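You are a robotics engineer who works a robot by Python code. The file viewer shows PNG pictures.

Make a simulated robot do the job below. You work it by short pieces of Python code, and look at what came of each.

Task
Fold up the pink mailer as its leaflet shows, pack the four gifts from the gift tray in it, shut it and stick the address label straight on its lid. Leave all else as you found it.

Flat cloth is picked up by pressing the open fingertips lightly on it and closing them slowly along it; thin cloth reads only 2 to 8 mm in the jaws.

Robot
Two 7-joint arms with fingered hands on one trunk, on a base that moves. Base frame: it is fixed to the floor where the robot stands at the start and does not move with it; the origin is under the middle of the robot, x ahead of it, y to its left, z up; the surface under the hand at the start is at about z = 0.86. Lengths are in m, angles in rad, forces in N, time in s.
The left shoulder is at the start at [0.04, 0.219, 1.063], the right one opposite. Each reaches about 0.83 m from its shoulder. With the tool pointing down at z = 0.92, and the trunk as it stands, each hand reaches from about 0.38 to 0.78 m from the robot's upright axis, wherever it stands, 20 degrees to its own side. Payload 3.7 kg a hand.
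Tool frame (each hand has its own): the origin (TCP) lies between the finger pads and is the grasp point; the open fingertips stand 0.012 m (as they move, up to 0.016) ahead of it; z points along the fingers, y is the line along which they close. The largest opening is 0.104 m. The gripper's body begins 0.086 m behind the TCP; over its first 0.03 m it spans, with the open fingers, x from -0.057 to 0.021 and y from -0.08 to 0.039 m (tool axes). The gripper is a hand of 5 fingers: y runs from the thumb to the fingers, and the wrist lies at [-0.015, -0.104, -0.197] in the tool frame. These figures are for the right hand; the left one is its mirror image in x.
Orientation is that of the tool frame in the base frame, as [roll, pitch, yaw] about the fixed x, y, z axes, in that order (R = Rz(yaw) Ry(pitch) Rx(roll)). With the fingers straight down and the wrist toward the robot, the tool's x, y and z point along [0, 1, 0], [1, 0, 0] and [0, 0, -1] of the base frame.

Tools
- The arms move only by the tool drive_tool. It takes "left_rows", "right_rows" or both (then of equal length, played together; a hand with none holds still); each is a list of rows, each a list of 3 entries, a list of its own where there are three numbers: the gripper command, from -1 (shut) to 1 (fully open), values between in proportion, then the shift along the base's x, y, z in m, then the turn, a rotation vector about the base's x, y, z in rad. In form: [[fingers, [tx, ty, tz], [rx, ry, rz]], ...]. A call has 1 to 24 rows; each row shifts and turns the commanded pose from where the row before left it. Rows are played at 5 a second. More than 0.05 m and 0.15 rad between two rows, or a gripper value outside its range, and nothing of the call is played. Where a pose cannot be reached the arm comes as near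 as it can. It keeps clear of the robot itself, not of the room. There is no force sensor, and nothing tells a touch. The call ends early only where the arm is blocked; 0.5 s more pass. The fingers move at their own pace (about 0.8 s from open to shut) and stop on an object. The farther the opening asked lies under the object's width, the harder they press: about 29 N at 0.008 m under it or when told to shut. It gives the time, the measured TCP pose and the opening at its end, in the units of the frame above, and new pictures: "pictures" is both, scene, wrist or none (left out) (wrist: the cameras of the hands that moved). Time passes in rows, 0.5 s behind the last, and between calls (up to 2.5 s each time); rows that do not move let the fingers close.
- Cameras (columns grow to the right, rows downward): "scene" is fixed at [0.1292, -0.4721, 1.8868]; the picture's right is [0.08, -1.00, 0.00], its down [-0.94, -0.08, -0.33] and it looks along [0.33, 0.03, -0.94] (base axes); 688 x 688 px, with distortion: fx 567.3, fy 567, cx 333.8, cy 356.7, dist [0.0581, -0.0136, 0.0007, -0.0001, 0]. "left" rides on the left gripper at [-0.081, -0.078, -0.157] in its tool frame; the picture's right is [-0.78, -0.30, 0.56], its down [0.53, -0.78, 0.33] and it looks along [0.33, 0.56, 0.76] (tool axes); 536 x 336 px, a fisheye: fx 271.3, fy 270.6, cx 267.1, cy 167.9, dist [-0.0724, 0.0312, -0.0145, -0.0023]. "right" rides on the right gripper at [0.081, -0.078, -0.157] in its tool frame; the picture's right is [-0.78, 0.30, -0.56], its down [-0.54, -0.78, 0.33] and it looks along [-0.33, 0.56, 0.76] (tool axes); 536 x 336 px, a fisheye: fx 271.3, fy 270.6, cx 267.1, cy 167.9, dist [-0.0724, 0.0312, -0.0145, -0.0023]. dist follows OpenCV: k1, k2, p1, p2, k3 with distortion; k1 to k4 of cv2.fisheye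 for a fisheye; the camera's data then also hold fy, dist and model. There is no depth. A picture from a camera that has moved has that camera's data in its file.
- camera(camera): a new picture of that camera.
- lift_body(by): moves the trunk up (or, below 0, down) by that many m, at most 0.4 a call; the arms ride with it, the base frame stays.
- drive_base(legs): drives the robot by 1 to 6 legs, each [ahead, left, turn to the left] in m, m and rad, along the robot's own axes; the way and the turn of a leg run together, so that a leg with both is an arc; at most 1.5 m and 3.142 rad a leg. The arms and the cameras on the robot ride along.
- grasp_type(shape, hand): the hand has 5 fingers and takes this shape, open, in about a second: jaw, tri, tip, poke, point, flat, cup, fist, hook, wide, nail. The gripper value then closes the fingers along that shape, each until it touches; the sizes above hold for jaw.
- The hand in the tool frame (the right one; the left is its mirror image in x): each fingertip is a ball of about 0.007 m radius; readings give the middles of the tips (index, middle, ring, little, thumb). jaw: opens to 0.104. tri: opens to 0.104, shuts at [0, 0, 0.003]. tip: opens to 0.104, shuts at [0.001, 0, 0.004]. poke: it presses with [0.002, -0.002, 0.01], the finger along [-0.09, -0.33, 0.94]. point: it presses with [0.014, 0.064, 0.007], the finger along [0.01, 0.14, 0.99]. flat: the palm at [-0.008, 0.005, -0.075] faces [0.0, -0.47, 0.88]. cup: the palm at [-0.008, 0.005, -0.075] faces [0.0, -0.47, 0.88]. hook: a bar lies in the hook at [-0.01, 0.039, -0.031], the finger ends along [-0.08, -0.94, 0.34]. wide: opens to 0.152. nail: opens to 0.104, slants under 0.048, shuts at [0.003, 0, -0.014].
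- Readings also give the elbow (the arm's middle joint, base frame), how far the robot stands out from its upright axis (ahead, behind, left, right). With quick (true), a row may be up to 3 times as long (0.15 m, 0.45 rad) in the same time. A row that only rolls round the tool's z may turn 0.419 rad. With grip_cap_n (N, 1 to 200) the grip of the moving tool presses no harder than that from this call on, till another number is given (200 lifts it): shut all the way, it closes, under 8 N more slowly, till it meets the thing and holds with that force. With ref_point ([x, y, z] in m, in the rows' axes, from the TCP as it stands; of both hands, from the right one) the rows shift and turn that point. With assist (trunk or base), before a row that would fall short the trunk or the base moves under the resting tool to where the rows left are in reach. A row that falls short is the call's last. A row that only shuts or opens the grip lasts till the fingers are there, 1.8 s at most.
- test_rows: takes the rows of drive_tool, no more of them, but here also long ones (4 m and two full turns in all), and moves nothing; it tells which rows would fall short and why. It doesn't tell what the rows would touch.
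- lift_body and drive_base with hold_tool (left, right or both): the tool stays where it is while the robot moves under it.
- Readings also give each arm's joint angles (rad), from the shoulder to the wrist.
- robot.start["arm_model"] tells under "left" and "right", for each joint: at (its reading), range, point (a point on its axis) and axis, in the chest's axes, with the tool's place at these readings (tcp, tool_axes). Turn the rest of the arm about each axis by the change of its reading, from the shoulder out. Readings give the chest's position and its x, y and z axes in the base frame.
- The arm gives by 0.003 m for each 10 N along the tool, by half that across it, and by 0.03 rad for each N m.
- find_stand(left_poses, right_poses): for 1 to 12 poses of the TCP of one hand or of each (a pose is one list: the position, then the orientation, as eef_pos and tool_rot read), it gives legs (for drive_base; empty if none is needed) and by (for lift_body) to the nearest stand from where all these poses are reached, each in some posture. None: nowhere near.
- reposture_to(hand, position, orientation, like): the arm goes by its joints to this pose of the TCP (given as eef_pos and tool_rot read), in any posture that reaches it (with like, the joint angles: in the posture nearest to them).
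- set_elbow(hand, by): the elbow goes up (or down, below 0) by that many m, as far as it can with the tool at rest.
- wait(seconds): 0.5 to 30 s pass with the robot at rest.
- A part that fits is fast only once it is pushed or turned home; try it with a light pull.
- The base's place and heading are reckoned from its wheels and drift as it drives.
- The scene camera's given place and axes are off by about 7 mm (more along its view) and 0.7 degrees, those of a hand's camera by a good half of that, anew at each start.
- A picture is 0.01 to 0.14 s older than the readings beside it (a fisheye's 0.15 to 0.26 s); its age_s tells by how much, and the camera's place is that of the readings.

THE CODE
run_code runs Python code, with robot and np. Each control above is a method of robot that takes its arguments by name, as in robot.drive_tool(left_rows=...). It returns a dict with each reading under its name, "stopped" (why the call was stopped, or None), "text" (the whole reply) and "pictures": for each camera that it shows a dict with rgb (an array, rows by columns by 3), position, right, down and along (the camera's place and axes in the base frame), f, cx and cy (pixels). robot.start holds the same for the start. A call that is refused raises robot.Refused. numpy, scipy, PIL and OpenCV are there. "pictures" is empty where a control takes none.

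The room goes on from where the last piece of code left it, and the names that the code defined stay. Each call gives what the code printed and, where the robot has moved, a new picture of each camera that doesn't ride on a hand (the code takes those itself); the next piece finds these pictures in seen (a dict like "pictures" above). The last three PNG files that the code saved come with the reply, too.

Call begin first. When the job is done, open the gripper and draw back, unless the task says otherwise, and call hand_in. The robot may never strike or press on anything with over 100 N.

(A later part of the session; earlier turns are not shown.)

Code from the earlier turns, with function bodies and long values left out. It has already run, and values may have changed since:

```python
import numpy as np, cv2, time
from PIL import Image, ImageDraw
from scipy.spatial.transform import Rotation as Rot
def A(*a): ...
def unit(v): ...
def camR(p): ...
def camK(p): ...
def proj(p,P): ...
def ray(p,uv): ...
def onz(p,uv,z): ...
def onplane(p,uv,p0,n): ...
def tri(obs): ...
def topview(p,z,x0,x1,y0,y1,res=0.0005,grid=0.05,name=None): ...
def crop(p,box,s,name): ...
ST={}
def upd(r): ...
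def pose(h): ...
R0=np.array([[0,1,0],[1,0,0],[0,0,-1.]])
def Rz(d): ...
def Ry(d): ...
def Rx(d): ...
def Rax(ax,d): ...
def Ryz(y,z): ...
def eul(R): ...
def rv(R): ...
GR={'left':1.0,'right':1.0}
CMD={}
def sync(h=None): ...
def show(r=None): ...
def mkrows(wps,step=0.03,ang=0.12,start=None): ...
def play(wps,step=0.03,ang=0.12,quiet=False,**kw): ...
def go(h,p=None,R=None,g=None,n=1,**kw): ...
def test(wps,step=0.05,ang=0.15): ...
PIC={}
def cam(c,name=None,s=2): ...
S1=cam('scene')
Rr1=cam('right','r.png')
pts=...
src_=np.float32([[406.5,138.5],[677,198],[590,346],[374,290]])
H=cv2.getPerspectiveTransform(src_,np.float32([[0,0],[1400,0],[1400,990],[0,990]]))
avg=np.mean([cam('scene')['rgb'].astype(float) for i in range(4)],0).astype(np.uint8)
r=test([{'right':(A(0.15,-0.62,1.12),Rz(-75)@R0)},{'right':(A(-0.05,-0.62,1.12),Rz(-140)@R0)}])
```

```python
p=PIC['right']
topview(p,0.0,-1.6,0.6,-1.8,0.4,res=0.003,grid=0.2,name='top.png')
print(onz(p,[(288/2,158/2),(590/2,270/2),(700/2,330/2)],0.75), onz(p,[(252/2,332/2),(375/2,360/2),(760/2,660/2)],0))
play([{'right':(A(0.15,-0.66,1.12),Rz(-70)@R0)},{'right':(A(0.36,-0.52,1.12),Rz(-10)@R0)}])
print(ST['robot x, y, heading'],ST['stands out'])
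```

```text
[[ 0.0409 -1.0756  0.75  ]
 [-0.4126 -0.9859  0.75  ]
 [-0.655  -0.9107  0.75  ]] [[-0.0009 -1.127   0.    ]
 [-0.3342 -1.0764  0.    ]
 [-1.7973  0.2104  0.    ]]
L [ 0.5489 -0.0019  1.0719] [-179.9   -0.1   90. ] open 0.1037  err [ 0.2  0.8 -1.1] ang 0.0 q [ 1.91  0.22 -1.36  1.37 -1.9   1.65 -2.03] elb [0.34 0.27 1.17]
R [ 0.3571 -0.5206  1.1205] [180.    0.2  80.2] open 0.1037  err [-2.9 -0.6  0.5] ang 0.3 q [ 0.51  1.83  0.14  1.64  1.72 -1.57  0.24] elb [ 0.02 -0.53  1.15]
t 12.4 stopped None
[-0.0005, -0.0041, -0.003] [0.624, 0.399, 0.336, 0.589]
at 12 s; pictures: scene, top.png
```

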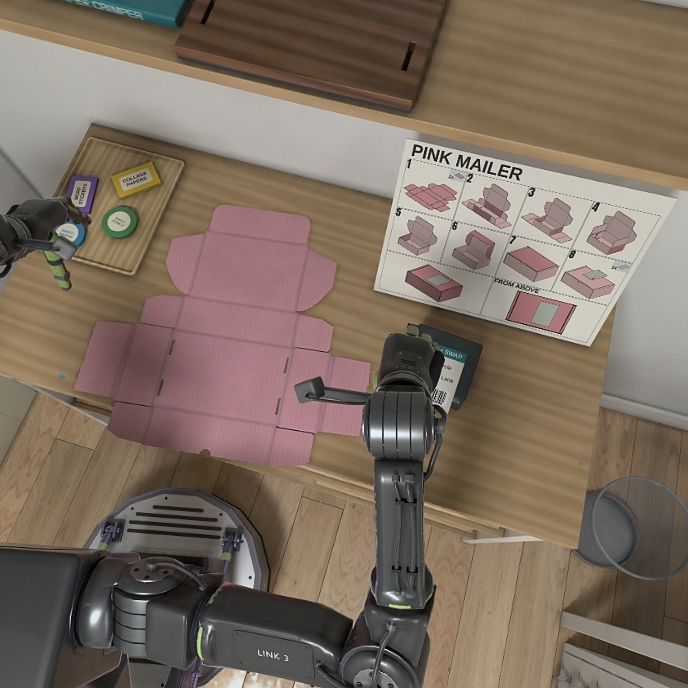

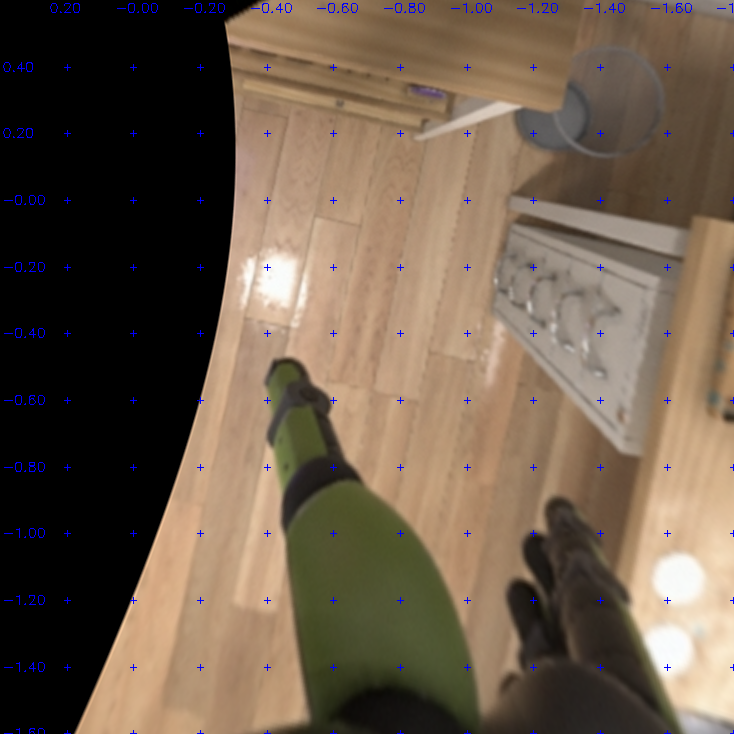

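```python
r=upd(robot.drive_base(legs=[[-0.10,-0.19,0.0],[0,0,-0.075]])); print(r['text']); sync()
cam('left','l.png'); cam('right','r.png');
```

```text
time: 15.1
left_eef_pos: [0.4485, -0.2328, 1.0714]
left_tool_rot: [-3.14, -0.001, 1.492]
left_opening: 0.1037
left_shape: jaw
left_fingertips: [[-0.0064, 0.0576, 0.0031], [0.0109, 0.0584, 0.0046], [0.0276, 0.0596, 0.0007], [0.043, 0.0571, -0.0189], [0.0003, -0.0585, 0.0024]]
left_joint angles: [1.908, 0.216, -1.356, 1.37, -1.895, 1.648, -2.033]
left_elbow: [0.2593, 0.0556, 1.1689]
right_eef_pos: [0.2175, -0.7321, 1.1206]
right_tool_rot: [-3.142, 0.001, 1.317]
right_opening: 0.1037
right_shape: jaw
right_fingertips: [[0.0056, 0.058, 0.003], [-0.0106, 0.0597, 0.0041], [-0.0283, 0.0592, 0.0], [-0.0419, 0.0575, -0.0199], [0.0, -0.0596, 0.0023]]
right_joint angles: [0.508, 1.833, 0.14, 1.644, 1.723, -1.567, 0.244]
right_elbow: [-0.1214, -0.7086, 1.1458]
trunk travel left (down, up): [-0.298, 0.173]
robot x, y, heading: [-0.0975, -0.1879, -0.081]
stands out: [0.624, 0.399, 0.335, 0.589]
chest position: [-0.0971, -0.189, 1.0611]
chest axes: [[0.9969, -0.0791, -0.0009], [0.0791, 0.9969, 0.0026], [0.0007, -0.0027, 1.0]]
at 15 s; pictures: scene, l.png, r.png
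```

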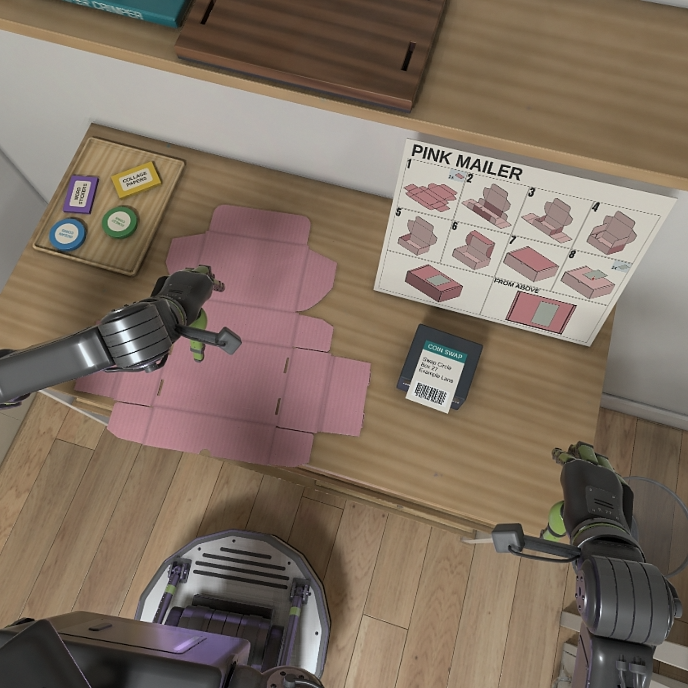

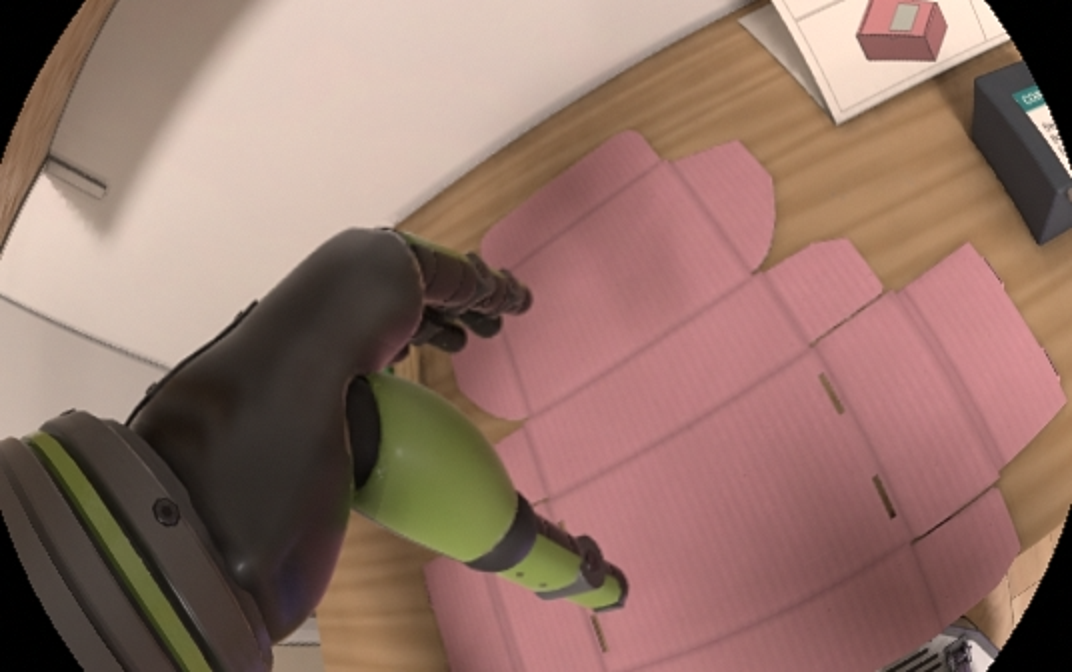

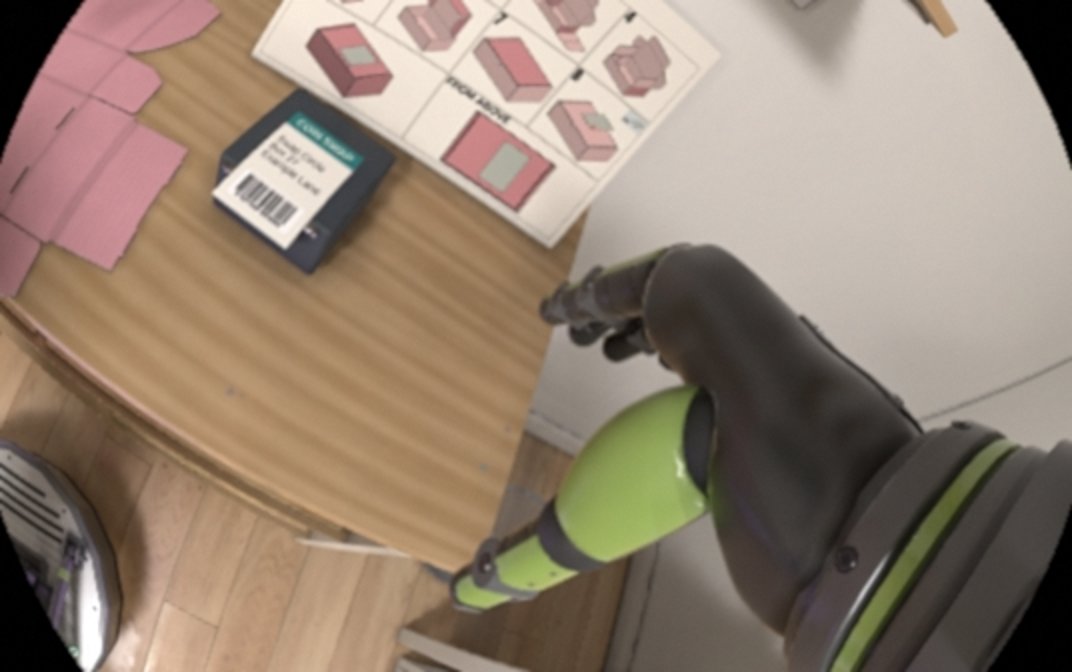

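```python
import pickle
CAL=[]
def grab(c):
    q=dict(cam(c)); q['cam']=c; q['st']=dict(ST); CAL.append(q); return q
def still(t=0.5): upd(robot.wait(seconds=t))
grab('left')
for p,R in [(A(0.42,-0.12,1.12),Rz(-10)@R0),(A(0.40,-0.12,1.02),Rz(-40)@R0),(A(0.52,-0.08,1.08),Rz(-60)@R0),(A(0.30,-0.10,1.06),Rz(-15)@Ry(-15)@R0),(A(0.35,0.12,1.12),Rz(-25)@R0)]:
    go('left',p,R,quiet=True); still(); grab('left')
for p,R in [(A(0.38,-0.42,1.12),Rz(0)@R0),(A(0.38,-0.36,1.02),Rz(30)@R0),(A(0.48,-0.40,1.08),Rz(50)@R0),(A(0.28,-0.38,1.06),Rz(5)@Ry(-15)@R0),(A(0.33,-0.58,1.10),Rz(15)@R0)]:
    go('right',p,R,quiet=True); still(); grab('right')
show()
grab('scene')
def sheet(L,name,cols=2,s=1.4):
    ims=[cv2.resize(q if isinstance(q,np.ndarray) else q['rgb'],None,fx=s,fy=s,interpolation=cv2.INTER_CUBIC) for q in L]
    while len(ims)%cols: ims.append(np.zeros_like(ims[0]))
    Image.fromarray(np.vstack([np.hstack(ims[i:i+cols]) for i in range(0,len(ims),cols)])).save(name)
sheet(CAL[:6],'l.png'); sheet(CAL[6:11],'r.png')
```

```text
L [0.3039 0.1044 1.0895] [-178.2    0.3   71.5] open 0.1036  err [-46.1 -15.6 -30.5] ang 6.7 q [ 1.96  1.32 -1.15  2.   -1.42  1.69 -2.65] elb [0.07 0.32 1.1 ]
R [ 0.3306 -0.5794  1.0999] [180.   -0.1 105. ] open 0.1037  err [ 0.6  0.6 -0.1] ang 0.1 q [-0.54  1.95  1.05  1.65  1.9  -1.35  0.1 ] elb [-0.02 -0.7   1.17]
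t 41.2 stopped None
at 41 s; pictures: scene, l.png, r.png
```

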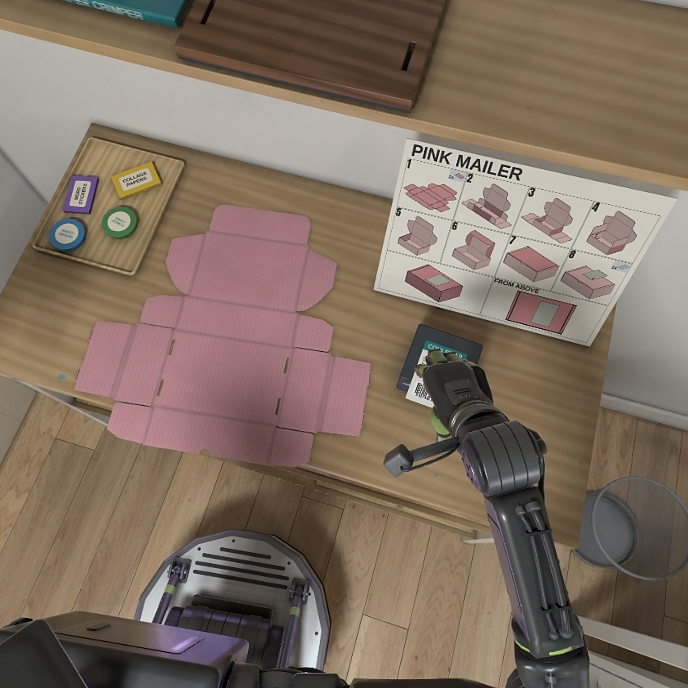

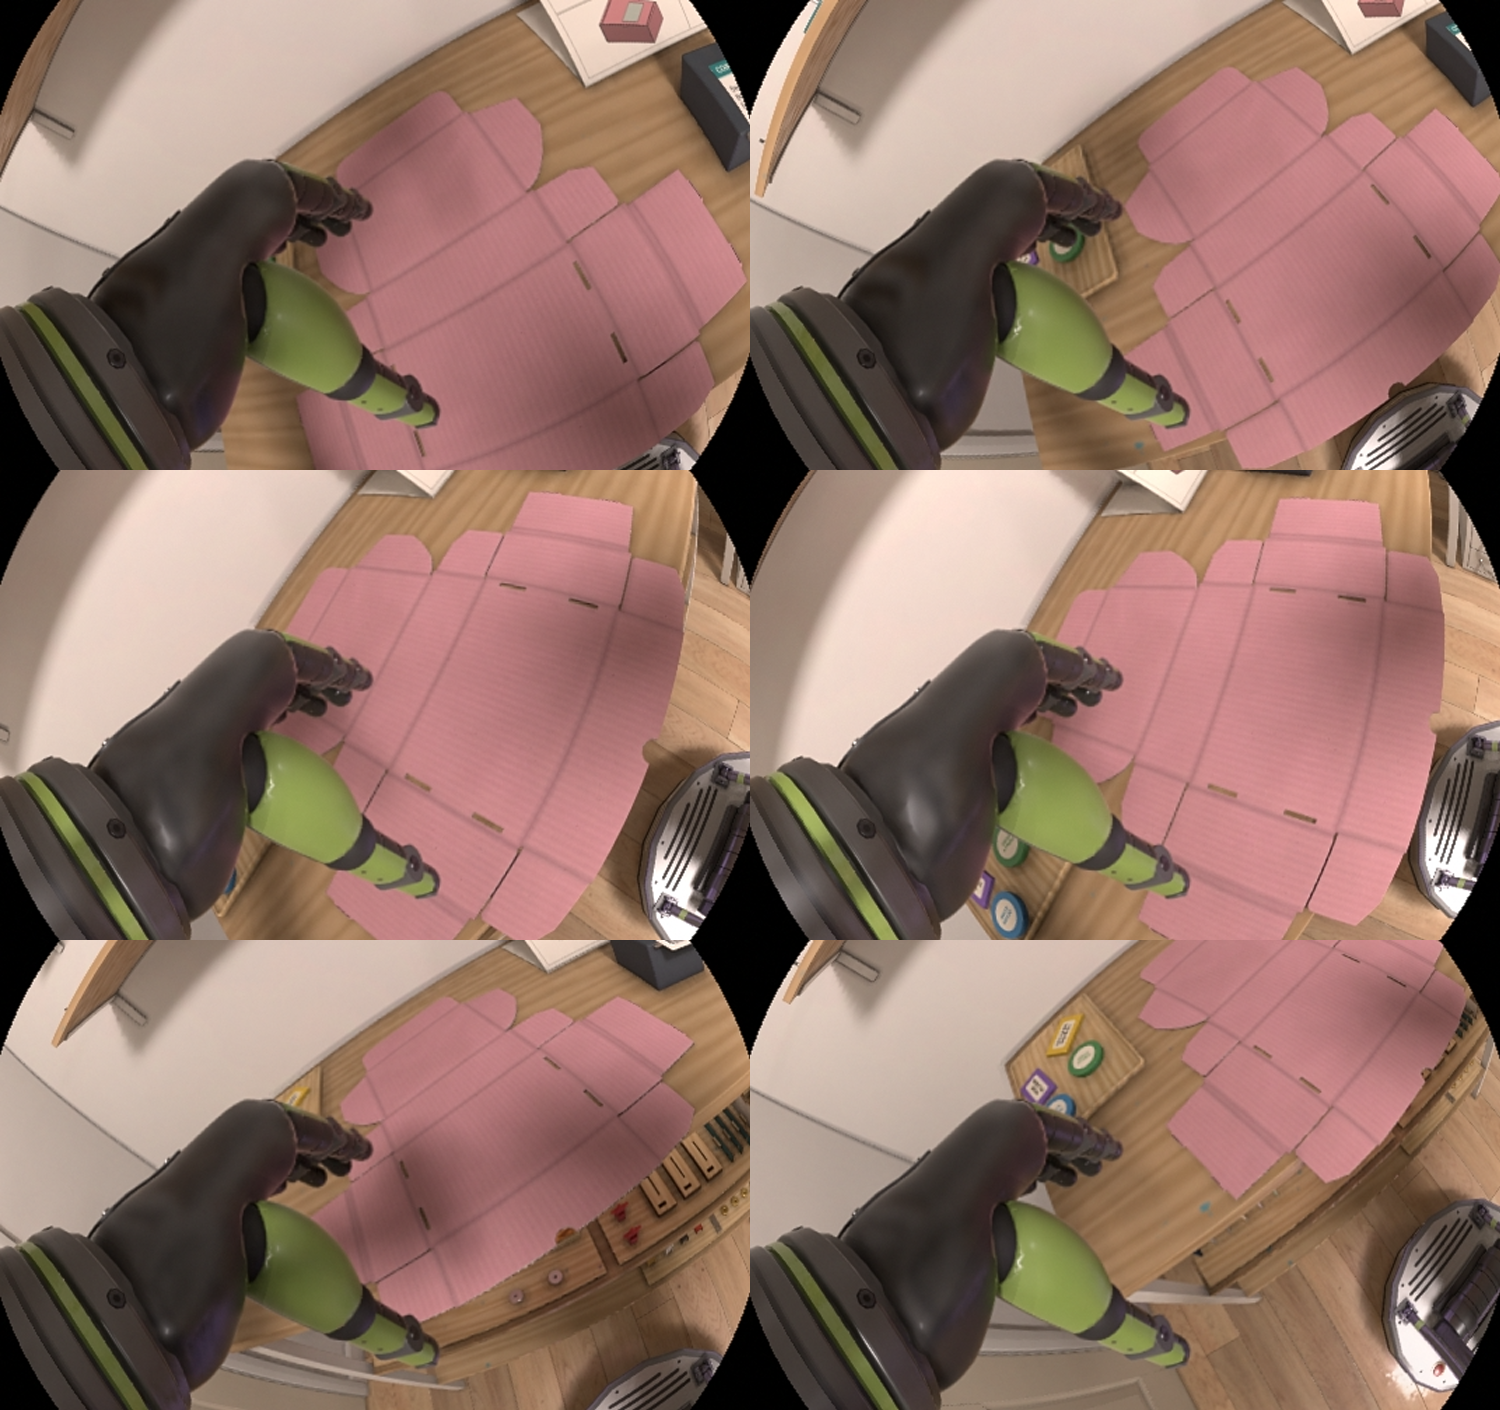

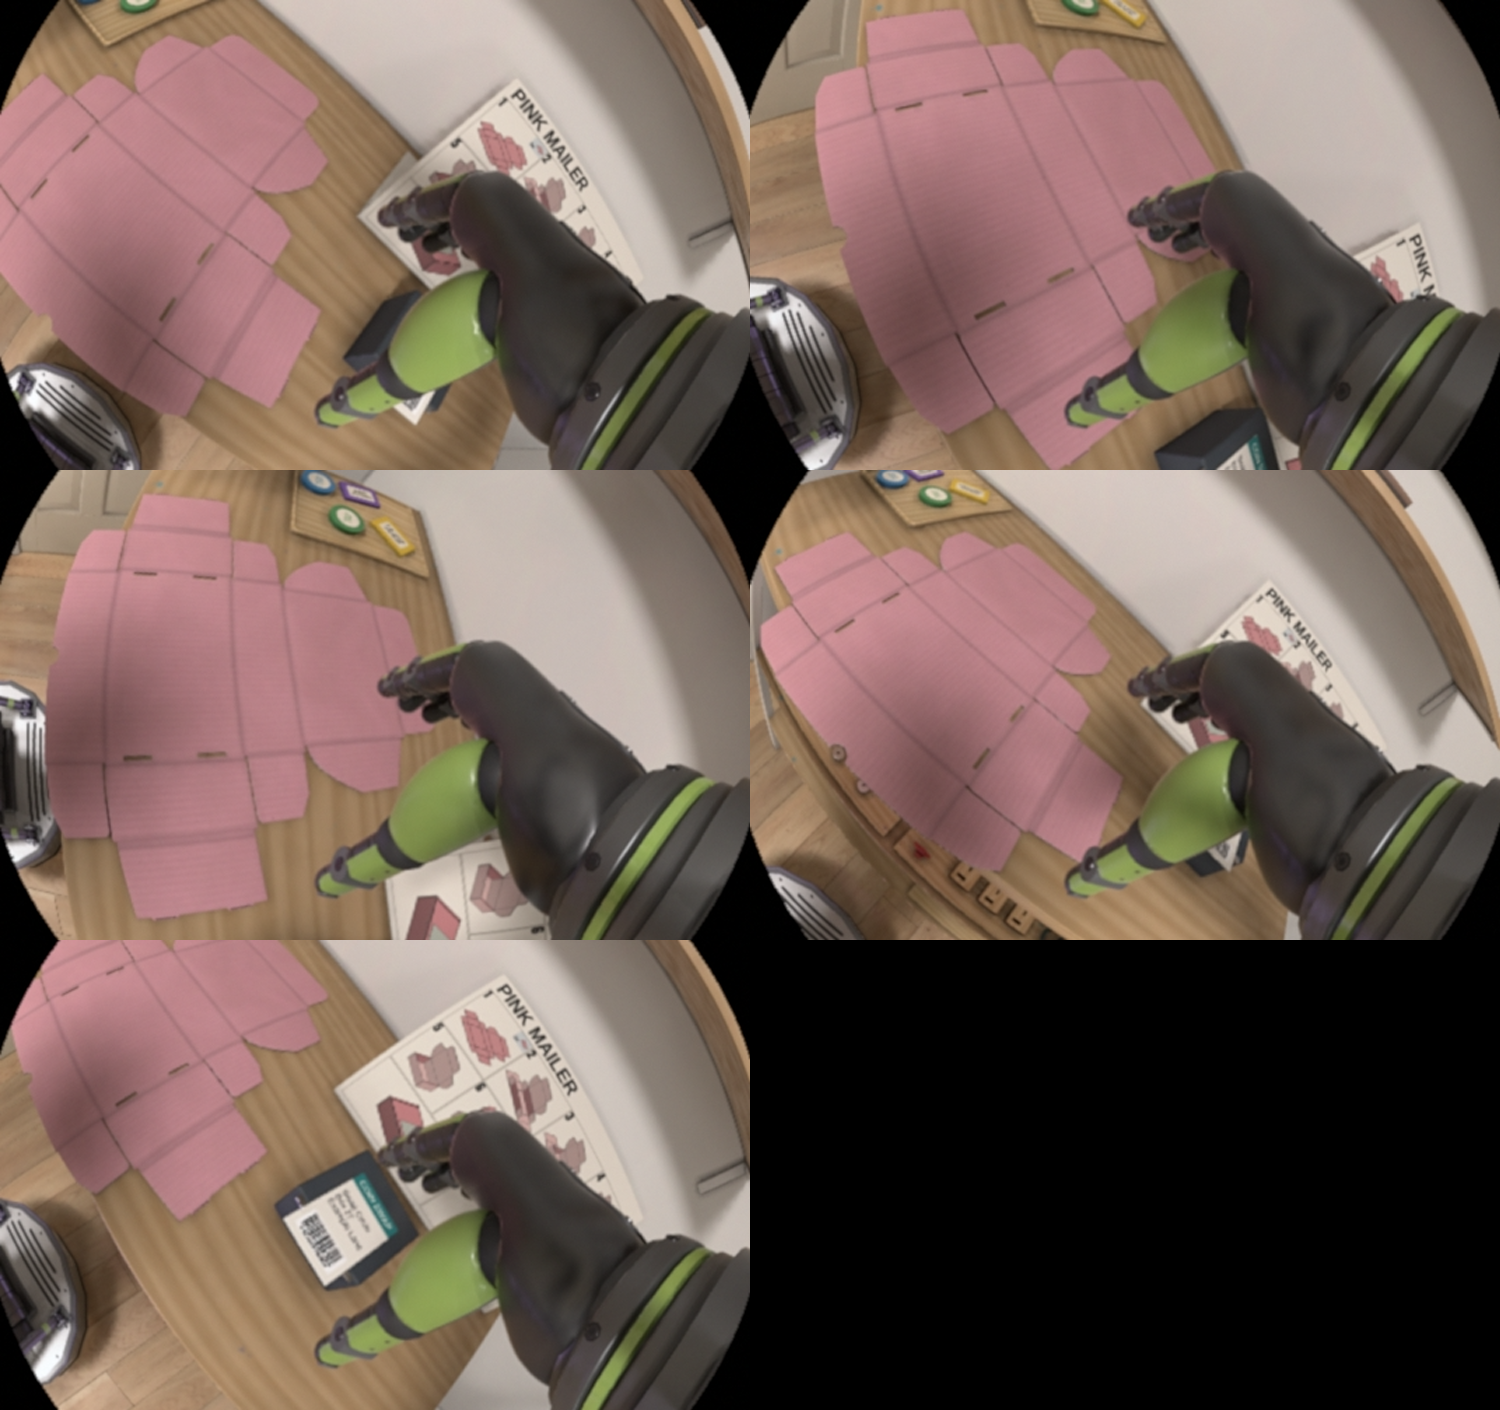

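```python
sync()
from scipy.optimize import least_squares
from scipy.ndimage import map_coordinates, gaussian_filter
def pinkness(rgb):
    a=rgb.astype(float)+2; s=a.sum(2)
    return (a[...,2]-a[...,1])/s, (a[...,0]-a[...,1])/s
def corr(p,d):
    q=dict(p); R=camR(p); U,_,Vt=np.linalg.svd(R); R=U@Vt
    q['position']=p['position']+R@d[:3]; R2=R@Rot.from_rotvec(d[3:]).as_matrix()
    q['right'],q['down'],q['along']=R2[:,0],R2[:,1],R2[:,2]; return q
for q in CAL:
    a,b=pinkness(q['rgb']); q['pk']=gaussian_filter(a,0.5); q['pr']=gaussian_filter(b,0.7)
    q['bg']=gaussian_filter(q['rgb'][...,2].astype(float)-q['rgb'][...,1],0.5)
sc=CAL[-1]
def pmask(q): return (q['pk']>-0.018)&(q['pr']>0.075)
tv=topview(sc,0.86,0.22,0.85,-0.55,0.1,res=0.001,grid=0)
a,b=pinkness(tv); m=((gaussian_filter(a,1)>-0.03)&(gaussian_filter(b,1)>0.07)).astype(np.uint8)
cs,_=cv2.findContours(m,cv2.RETR_EXTERNAL,cv2.CHAIN_APPROX_NONE); c=max(cs,key=len)[:,0].astype(float)
from scipy.ndimage import gaussian_filter1d
cw=np.c_[0.85-c[:,1]*0.001,0.1-c[:,0]*0.001]; s1=gaussian_filter1d(cw,3,axis=0,mode='wrap')
t=np.roll(s1,-3,0)-np.roll(s1,3,0); t/=np.linalg.norm(t,axis=1)[:,None]
ok=(np.roll(t,6,0)*np.roll(t,-6,0)).sum(1)>0.96
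nr=np.c_[t[:,1],-t[:,0]]
if ((s1-s1.mean(0))*nr).sum()<0: nr=-nr
idx=np.where(ok)[0][::4]; RP=s1[idx]; RN=nr[idx]; print(len(RP))
D={'left':np.zeros(6),'right':np.zeros(6),'scene':np.zeros(6)}; ZT=0.86
def match(w):
    out=[]; ts=np.arange(-w,w+1e-9,0.0003)
    for k,q in enumerate(CAL):
        qc=corr(q,D[q['cam']]); I=[];UV=[]
        for i in range(len(RP)):
            P=np.c_[RP[i]+ts[:,None]*RN[i],np.full(len(ts),ZT)]; uv=proj(qc,P)
            h,wd=q['pk'].shape
            if uv.min()<4 or uv[:,0].max()>wd-4 or uv[:,1].max()>h-4: continue
            f=map_coordinates(q['bg'],uv.T[::-1],order=1); pk=map_coordinates(q['pk'],uv.T[::-1],order=1); pr=map_coordinates(q['pr'],uv.T[::-1],order=1)
            if not(pk[:4].mean()>-0.02 and pr[:4].mean()>0.09 and pk[-4:].mean()<-0.05 and 0.04<pr[-4:].mean()<0.16): continue
            th=(f[:4].mean()+f[-4:].mean())/2; j=np.where((f[:-1]>=th)&(f[1:]<th))[0]
            if len(j)!=1: continue
            j=j[0]; al=(f[j]-th)/(f[j]-f[j+1]); I.append(i); UV.append(uv[j]*(1-al)+uv[j+1]*al)
        out.append((np.array(I),np.array(UV)))
    return out
def resid(x,M,ret=False):
    Dd={'left':x[:6],'right':x[6:12],'scene':x[12:18]}; z=x[18]; E=[];II=[]
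    for q,(I,UV) in zip(CAL,M):
        if len(I)==0: continue
        P=onz(corr(q,Dd[q['cam']]),UV,z)[:,:2]; E.append(((P-RP[I])*RN[I]).sum(1)); II.append(I)
    e=np.concatenate(E); I=np.concatenate(II); mean=np.bincount(I,e,len(RP))/np.maximum(np.bincount(I,minlength=len(RP)),1)
    if ret: return mean,[np.std(a-mean[i])*1000 for a,i in zip(E,II)]
    pri=np.r_[x[:3]/0.004,x[3:6]/0.008,x[6:9]/0.004,x[9:12]/0.008,x[12:15]/0.012,x[15:18]/0.015]
    return np.r_[(e-mean[I])/0.001,pri*2]
x=np.r_[np.zeros(18),0.86]
for w in (0.022,0.014,0.008,0.006,0.005):
    M=match(w); s=least_squares(resid,x,args=(M,),loss='soft_l1',x_scale=0.01); x=s.x
    D={'left':x[:6],'right':x[6:12],'scene':x[12:18]}; ZT=x[18]
    mean,sd=resid(x,M,True); RP=RP+gaussian_filter1d(mean,0.3)[:,None]*RN
    print(w,[len(m[0]) for m in M],np.round(sd,2),ZT)
print(D)
```

```text
378
0.022 [223, 296, 253, 233, 298, 219, 161, 195, 203, 232, 163, 360] [1.01 1.07 0.8  0.86 1.82 1.56 2.28 1.62 1.78 1.6  1.07 1.33] 0.8621549257974492
0.014 [229, 288, 246, 232, 295, 218, 296, 253, 286, 330, 222, 353] [0.83 0.86 0.58 0.65 1.42 1.63 1.32 0.53 0.92 1.31 0.62 0.34] 0.8616149099981645
0.008 [229, 307, 250, 243, 293, 213, 301, 283, 294, 344, 229, 354] [0.81 0.81 0.49 0.56 0.8  0.92 1.08 0.42 0.67 0.87 0.46 0.29] 0.8612103743594879
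0.006 [230, 308, 251, 251, 289, 191, 301, 290, 290, 339, 223, 358] [0.68 0.66 0.39 0.46 0.51 0.68 0.84 0.32 0.53 0.67 0.37 0.23] 0.8609605266143435
0.005 [226, 306, 253, 248, 267, 190, 294, 289, 285, 319, 217, 356] [0.56 0.52 0.31 0.38 0.31 0.53 0.66 0.27 0.43 0.53 0.31 0.2 ] 0.8608184493694968
{'left': array([ 0.0007,  0.0017,  0.005 , -0.0075, -0.0096,  0.0021]), 'right': array([ 0.002 , -0.0014, -0.0038,  0.0031,  0.0051,  0.0013]), 'scene': array([ 0.0003, -0.0004,  0.0012, -0.008 , -0.0189,  0.0035])}
at 41 s; pictures: none, as the robot has not moved
```

```python
src=r'''
def cam(c,name=None,s=2):
    q=corr(robot.camera(camera=c)['pictures'][c],D[c]); q['cam']=c; PIC[c]=q
    if name: Image.fromarray(q['rgb']).resize((int(q['rgb'].shape[1]*s),int(q['rgb'].shape[0]*s)),Image.BICUBIC).save(name)
    return q
KNOWN=('time','left_','right_','trunk travel','robot x','stands out','chest')
def extra(r): return [l for l in r['text'].split('\n') if not l.startswith(KNOWN)]
def play(wps,step=0.03,ang=0.12,quiet=False,**kw):
    rows,poses=mkrows(wps,step,ang); N=len(next(iter(rows.values())))
    for i in range(0,N,24):
        r=upd(robot.drive_tool(**{h+'_rows':rows[h][i:i+24] for h in rows},**kw)); bad=False
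        for h in rows:
            e=poses[h][min(i+24,N)-1]; CMD[h]=(e[0],e[1]); GR[h]=float(np.clip(e[2],-1,1))
            if np.linalg.norm(pose(h)[0]-e[0])>0.015: bad=True
        ex=extra(r)
        if ex: print('NOTE:',ex)
        if r['stopped'] or bad or any('short' in l for l in ex):
            print('STOPPED:',r['stopped']); show()
            for h in rows: sync(h)
            return False
    if not quiet: show()
    return True
'''
open('/workdir/lib3.py','w').write(src); exec(src)
CC=[corr(q,D[q['cam']]) for q in CAL]
def fitline_blank():
    pass
# blank frame: first guess from the outline's symmetry
from scipy.spatial import cKDTree
dense=RP.copy(); tr=cKDTree(dense)
def symres(x):
    c=A(0.43,x[0]); u=A(np.cos(x[1]),np.sin(x[1])); v=A(-u[1],u[0])
    Q=RP-2*np.outer((RP-c)@v,v); d,i=tr.query(Q); return np.where(d<0.008,((Q-RP[i])*RN[i]).sum(1),0)
xx=A(-0.22,-0.08)
best=min([(np.median(tr.query(RP-2*np.outer((RP-A(0.43,y))@A(-np.sin(a),np.cos(a)),A(-np.sin(a),np.cos(a))))[0]),y,a) for y in np.arange(-0.26,-0.2,0.002) for a in np.arange(-0.12,-0.04,0.005)])
s=least_squares(symres,best[1:],loss='soft_l1',f_scale=0.001,x_scale=0.01); print(best,s.x,np.degrees(s.x[1]),np.std(s.fun))
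BO=A(0.43,s.x[0],ZT); BY=np.degrees(s.x[1])
def boxview(p,O,yaw,u0,u1,v0,v1,res=0.0005,w=0):
    us=np.arange(u1,u0,-res); vs=np.arange(v1,v0,-res); U,V=np.meshgrid(us,vs,indexing='ij')
    P=O+np.c_[U.ravel(),V.ravel(),np.full(U.size,w)]@Rz(yaw).T
    uv=proj(p,P).astype(np.float32)
    return cv2.remap(p['rgb'],uv[:,0].reshape(U.shape),uv[:,1].reshape(U.shape),cv2.INTER_CUBIC)
ims=[boxview(CC[k],BO,BY,-0.17,0.39,-0.29,0.29,0.0004) for k in (3,8,11)]
Image.fromarray(ims[0]).save('a.png'); Image.fromarray(ims[1]).save('b.png')
```

```text
(np.float64(0.00196721277568045), np.float64(-0.21999999999999997), np.float64(-0.07999999999999996)) [-0.2191 -0.0834] -4.778146820513881 0.000801567759012726
at 41 s; pictures: a.png, b.png
```

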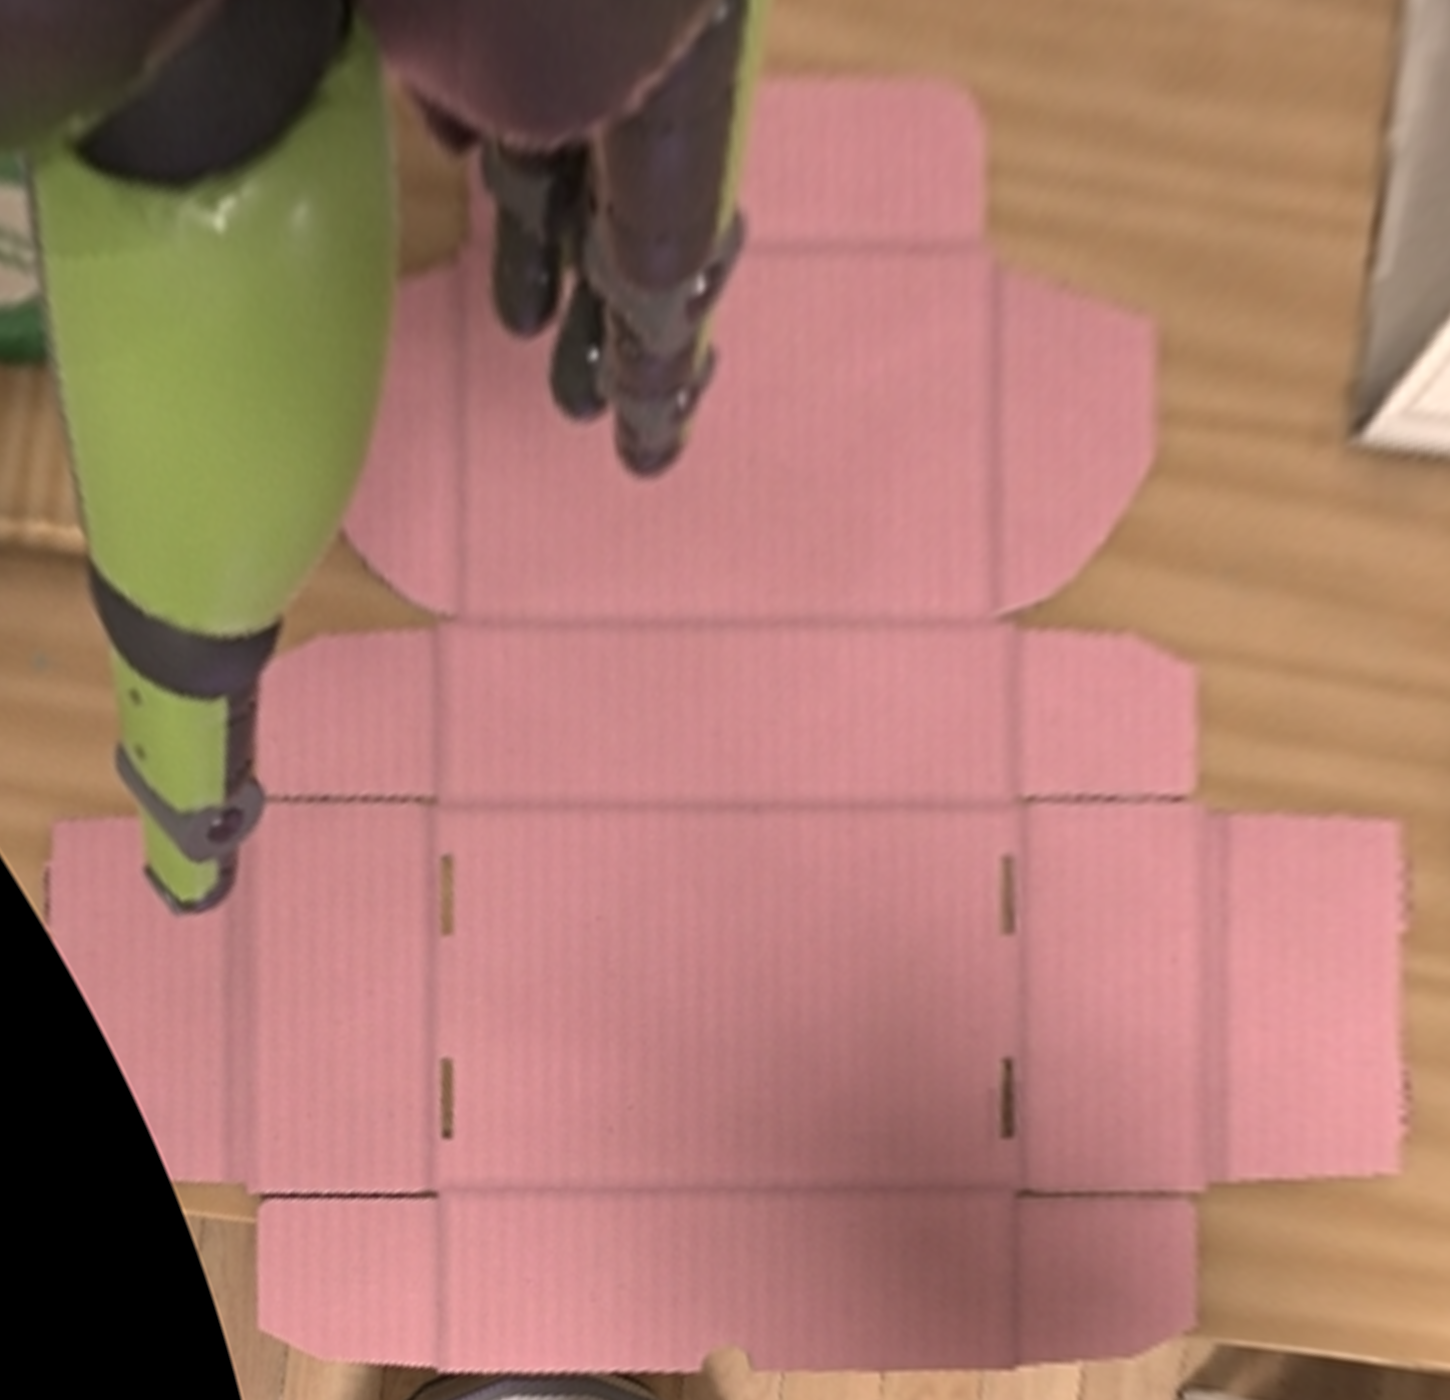

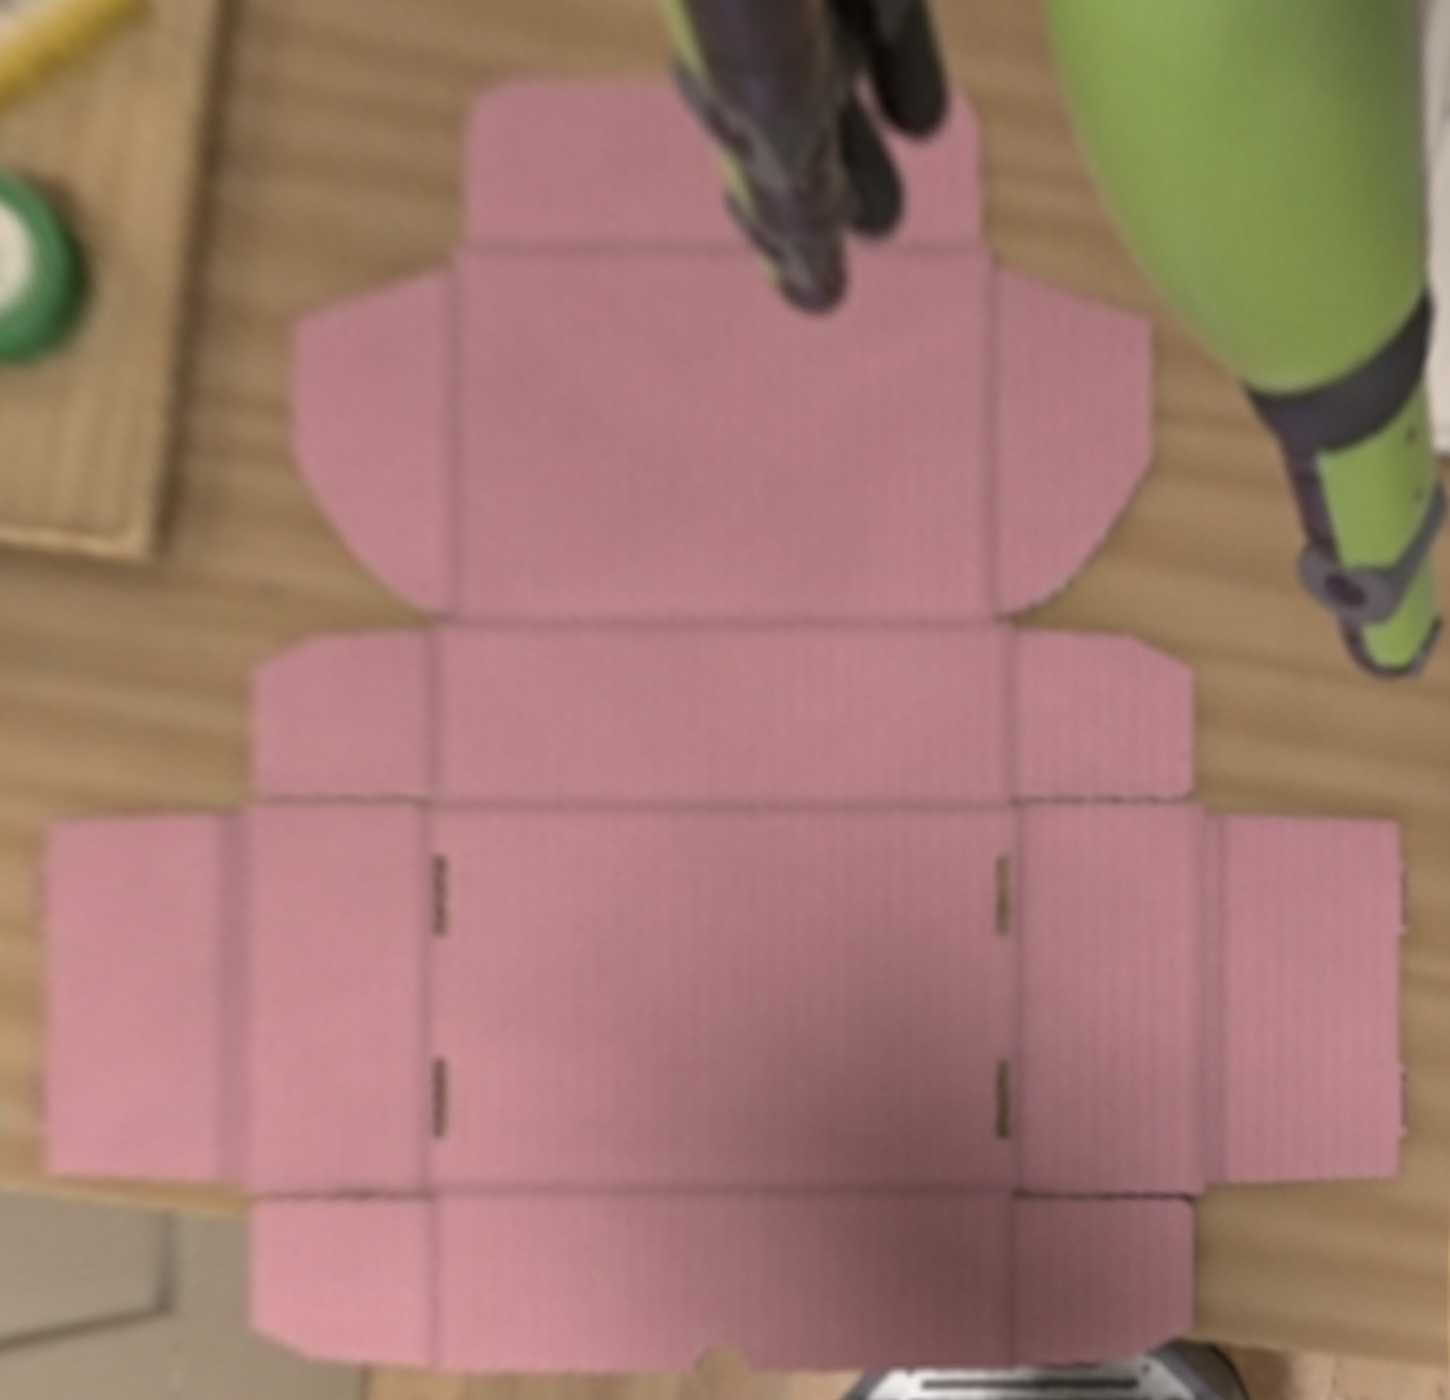

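```python
BO=BO+Rz(BY)@A(-0.009,0,0); BO0=BO.copy(); BY0=BY; print(BO,BY)
Rs=Ryz(A(0.6,-0.8,0),A(0.8,0.6,0))
go('right',A(0.33,-0.50,1.20),Rs)
def toolview(p,h,xo=0.0,res=0.0006):
    P0,R=pose(h); ys=np.arange(-0.16,0.14,res); zs=np.arange(-0.24,0.05,res); Z,Y=np.meshgrid(zs,ys,indexing='ij')
    uv=proj(p,P0+np.c_[np.full(Y.size,xo),Y.ravel(),Z.ravel()]@R.T).astype(np.float32)
    im=np.ascontiguousarray(cv2.remap(p['rgb'],uv[:,0].reshape(Y.shape),uv[:,1].reshape(Y.shape),cv2.INTER_CUBIC))
    im=(255*(im/255.)**0.65).astype(np.uint8)
    for y in np.arange(-0.15,0.14,0.05):
        for z in np.arange(-0.2,0.05,0.05): cv2.drawMarker(im,(int((y+0.16)/res),int((z+0.24)/res)),(0,0,255),cv2.MARKER_CROSS,7,1)
    for t in ST[h+'_fingertips']: cv2.circle(im,(int((t[1]+0.16)/res),int((t[2]+0.24)/res)),2,(255,0,0),-1)
    return im
TIPS={}; ims=[]
for sh,gs in [('jaw',(1,0,-1)),('nail',(1,-0.2,-0.7)),('poke',(1,)),('point',(1,)),('flat',(1,)),('tip',(-1,)),('hook',(1,)),('wide',(1,))]:
    if sh!='jaw': upd(robot.grasp_type(shape=sh,hand='right')); GR['right']=1
    for g in gs:
        play([{'right':(None,None,g)},{'right':(None,None,g),'n':3}],quiet=True)
        TIPS[(sh,g)]=np.array(ST['right_fingertips']); print(sh,g,ST['right_opening'],ST['right_fingertips'])
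        im=toolview(cam('scene'),'right'); cv2.putText(im,'%s %s'%(sh,g),(5,20),0,0.7,(255,255,0),2); ims.append(im)
upd(robot.grasp_type(shape='jaw',hand='right')); GR['right']=1
sheet(ims[:6],'a.png',3,1); sheet(ims[6:],'b.png',3,1)
```

```text
[ 0.421  -0.2183  0.8608] -4.778146820513881
NOTE: ["right joints allow a turn about the tool's z of: [2.094, -1.047]"]
L [0.3034 0.1044 1.0896] [-178.2    0.3   71.5] open 0.1036  err [-0.5  0.   0.1] ang 0.0 q [ 1.96  1.32 -1.15  2.   -1.42  1.69 -2.65] elb [0.07 0.32 1.1 ]
R [ 0.3296 -0.4988  1.2023] [-104.5  -89.9  -38.6] open 0.1037  err [-0.4  1.2  2.3] ang 0.1 q [-0.39  1.58  0.97  2.41  0.76 -0.91  2.66] elb [-0.08 -0.73  1.08]
t 44.9 stopped None
NOTE: ["right joints allow a turn about the tool's z of: [2.094, -1.047]"]
jaw 1 0.1037 [[0.0056, 0.058, 0.003], [-0.0106, 0.0597, 0.0041], [-0.0283, 0.0592, 0.0], [-0.0419, 0.0575, -0.0199], [0.0, -0.0596, 0.0023]]
NOTE: ["right joints allow a turn about the tool's z of: [2.094, -1.047]"]
jaw 0 0.0511 [[0.0054, 0.0325, 0.0042], [-0.011, 0.0332, 0.0034], [-0.0271, 0.0339, 0.0006], [-0.0424, 0.0356, -0.0119], [0.0001, -0.0345, 0.0029]]
NOTE: ["right joints allow a turn about the tool's z of: [2.094, -1.047]"]
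jaw -1 0.0 [[0.0066, 0.0048, 0.004], [-0.0111, 0.0052, 0.0032], [-0.0276, 0.0049, 0.0013], [-0.043, 0.0064, -0.0117], [-0.0019, 0.0032, 0.0008]]
NOTE: ["right joints allow a turn about the tool's z of: [2.094, -1.047]"]
nail 1 0.0941 [[0.0004, 0.0545, 0.0037], [-0.0092, -0.0027, -0.0464], [-0.0252, -0.007, -0.0553], [-0.0369, -0.0078, -0.0627], [0.0011, -0.0592, 0.0026]]
NOTE: ["right joints allow a turn about the tool's z of: [2.094, -1.047]"]
nail -0.2 0.0412 [[0.0008, 0.0281, -0.0141], [-0.0092, -0.0027, -0.0464], [-0.0253, -0.0064, -0.0561], [-0.0369, -0.0078, -0.0627], [0.0012, -0.0282, -0.0155]]
NOTE: ["right joints allow a turn about the tool's z of: [2.094, -1.047]"]
nail -0.7 0.015 [[0.0019, 0.0154, -0.0129], [-0.0087, -0.0039, -0.047], [-0.0251, -0.0075, -0.0553], [-0.0372, -0.0077, -0.0626], [0.0016, -0.0161, -0.0152]]
NOTE: ["right joints allow a turn about the tool's z of: [2.094, -1.047]"]
poke 1 0.0 [[0.0029, -0.0029, 0.002], [-0.0087, -0.004, -0.0468], [-0.0258, -0.0066, -0.0552], [-0.0363, -0.0082, -0.0621], [0.0065, -0.0048, -0.0413]]
NOTE: ["right joints allow a turn about the tool's z of: [2.094, -1.047]"]
point 1 0.096 [[0.014, 0.0634, 0.0002], [-0.0087, -0.0071, -0.0567], [-0.0247, -0.0089, -0.0623], [-0.0369, -0.0103, -0.0674], [0.0174, 0.031, -0.0275]]
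NOTE: ["right joints allow a turn about the tool's z of: [2.094, -1.047]"]
flat 1 0.0 [[0.0105, 0.0938, -0.0201], [-0.0097, 0.1064, -0.0189], [-0.0329, 0.0978, -0.024], [-0.0546, 0.0758, -0.0366], [0.0404, 0.0568, -0.0473]]
NOTE: ["right joints allow a turn about the tool's z of: [2.094, -1.047]"]
tip -1 0.0 [[0.0021, 0.0016, 0.0041], [-0.0092, -0.0045, -0.0518], [-0.0252, -0.0066, -0.0598], [-0.0358, -0.0082, -0.0658], [-0.0032, -0.0054, 0.0017]]
NOTE: ["right joints allow a turn about the tool's z of: [2.094, -1.047]"]
hook 1 0.04 [[0.0088, 0.0335, -0.0153], [-0.0106, 0.0374, -0.0108], [-0.0281, 0.0313, -0.0153], [-0.0464, 0.022, -0.0306], [0.05, 0.0486, -0.0409]]
NOTE: ["right joints allow a turn about the tool's z of: [2.094, -1.047]"]
wide 1 0.1518 [[0.0057, 0.0819, -0.0143], [-0.0111, 0.0836, -0.0132], [-0.0284, 0.0833, -0.0174], [-0.0459, 0.0782, -0.0389], [0.0005, -0.0833, -0.0151]]
at 78 s; pictures: scene, a.png, b.png
```

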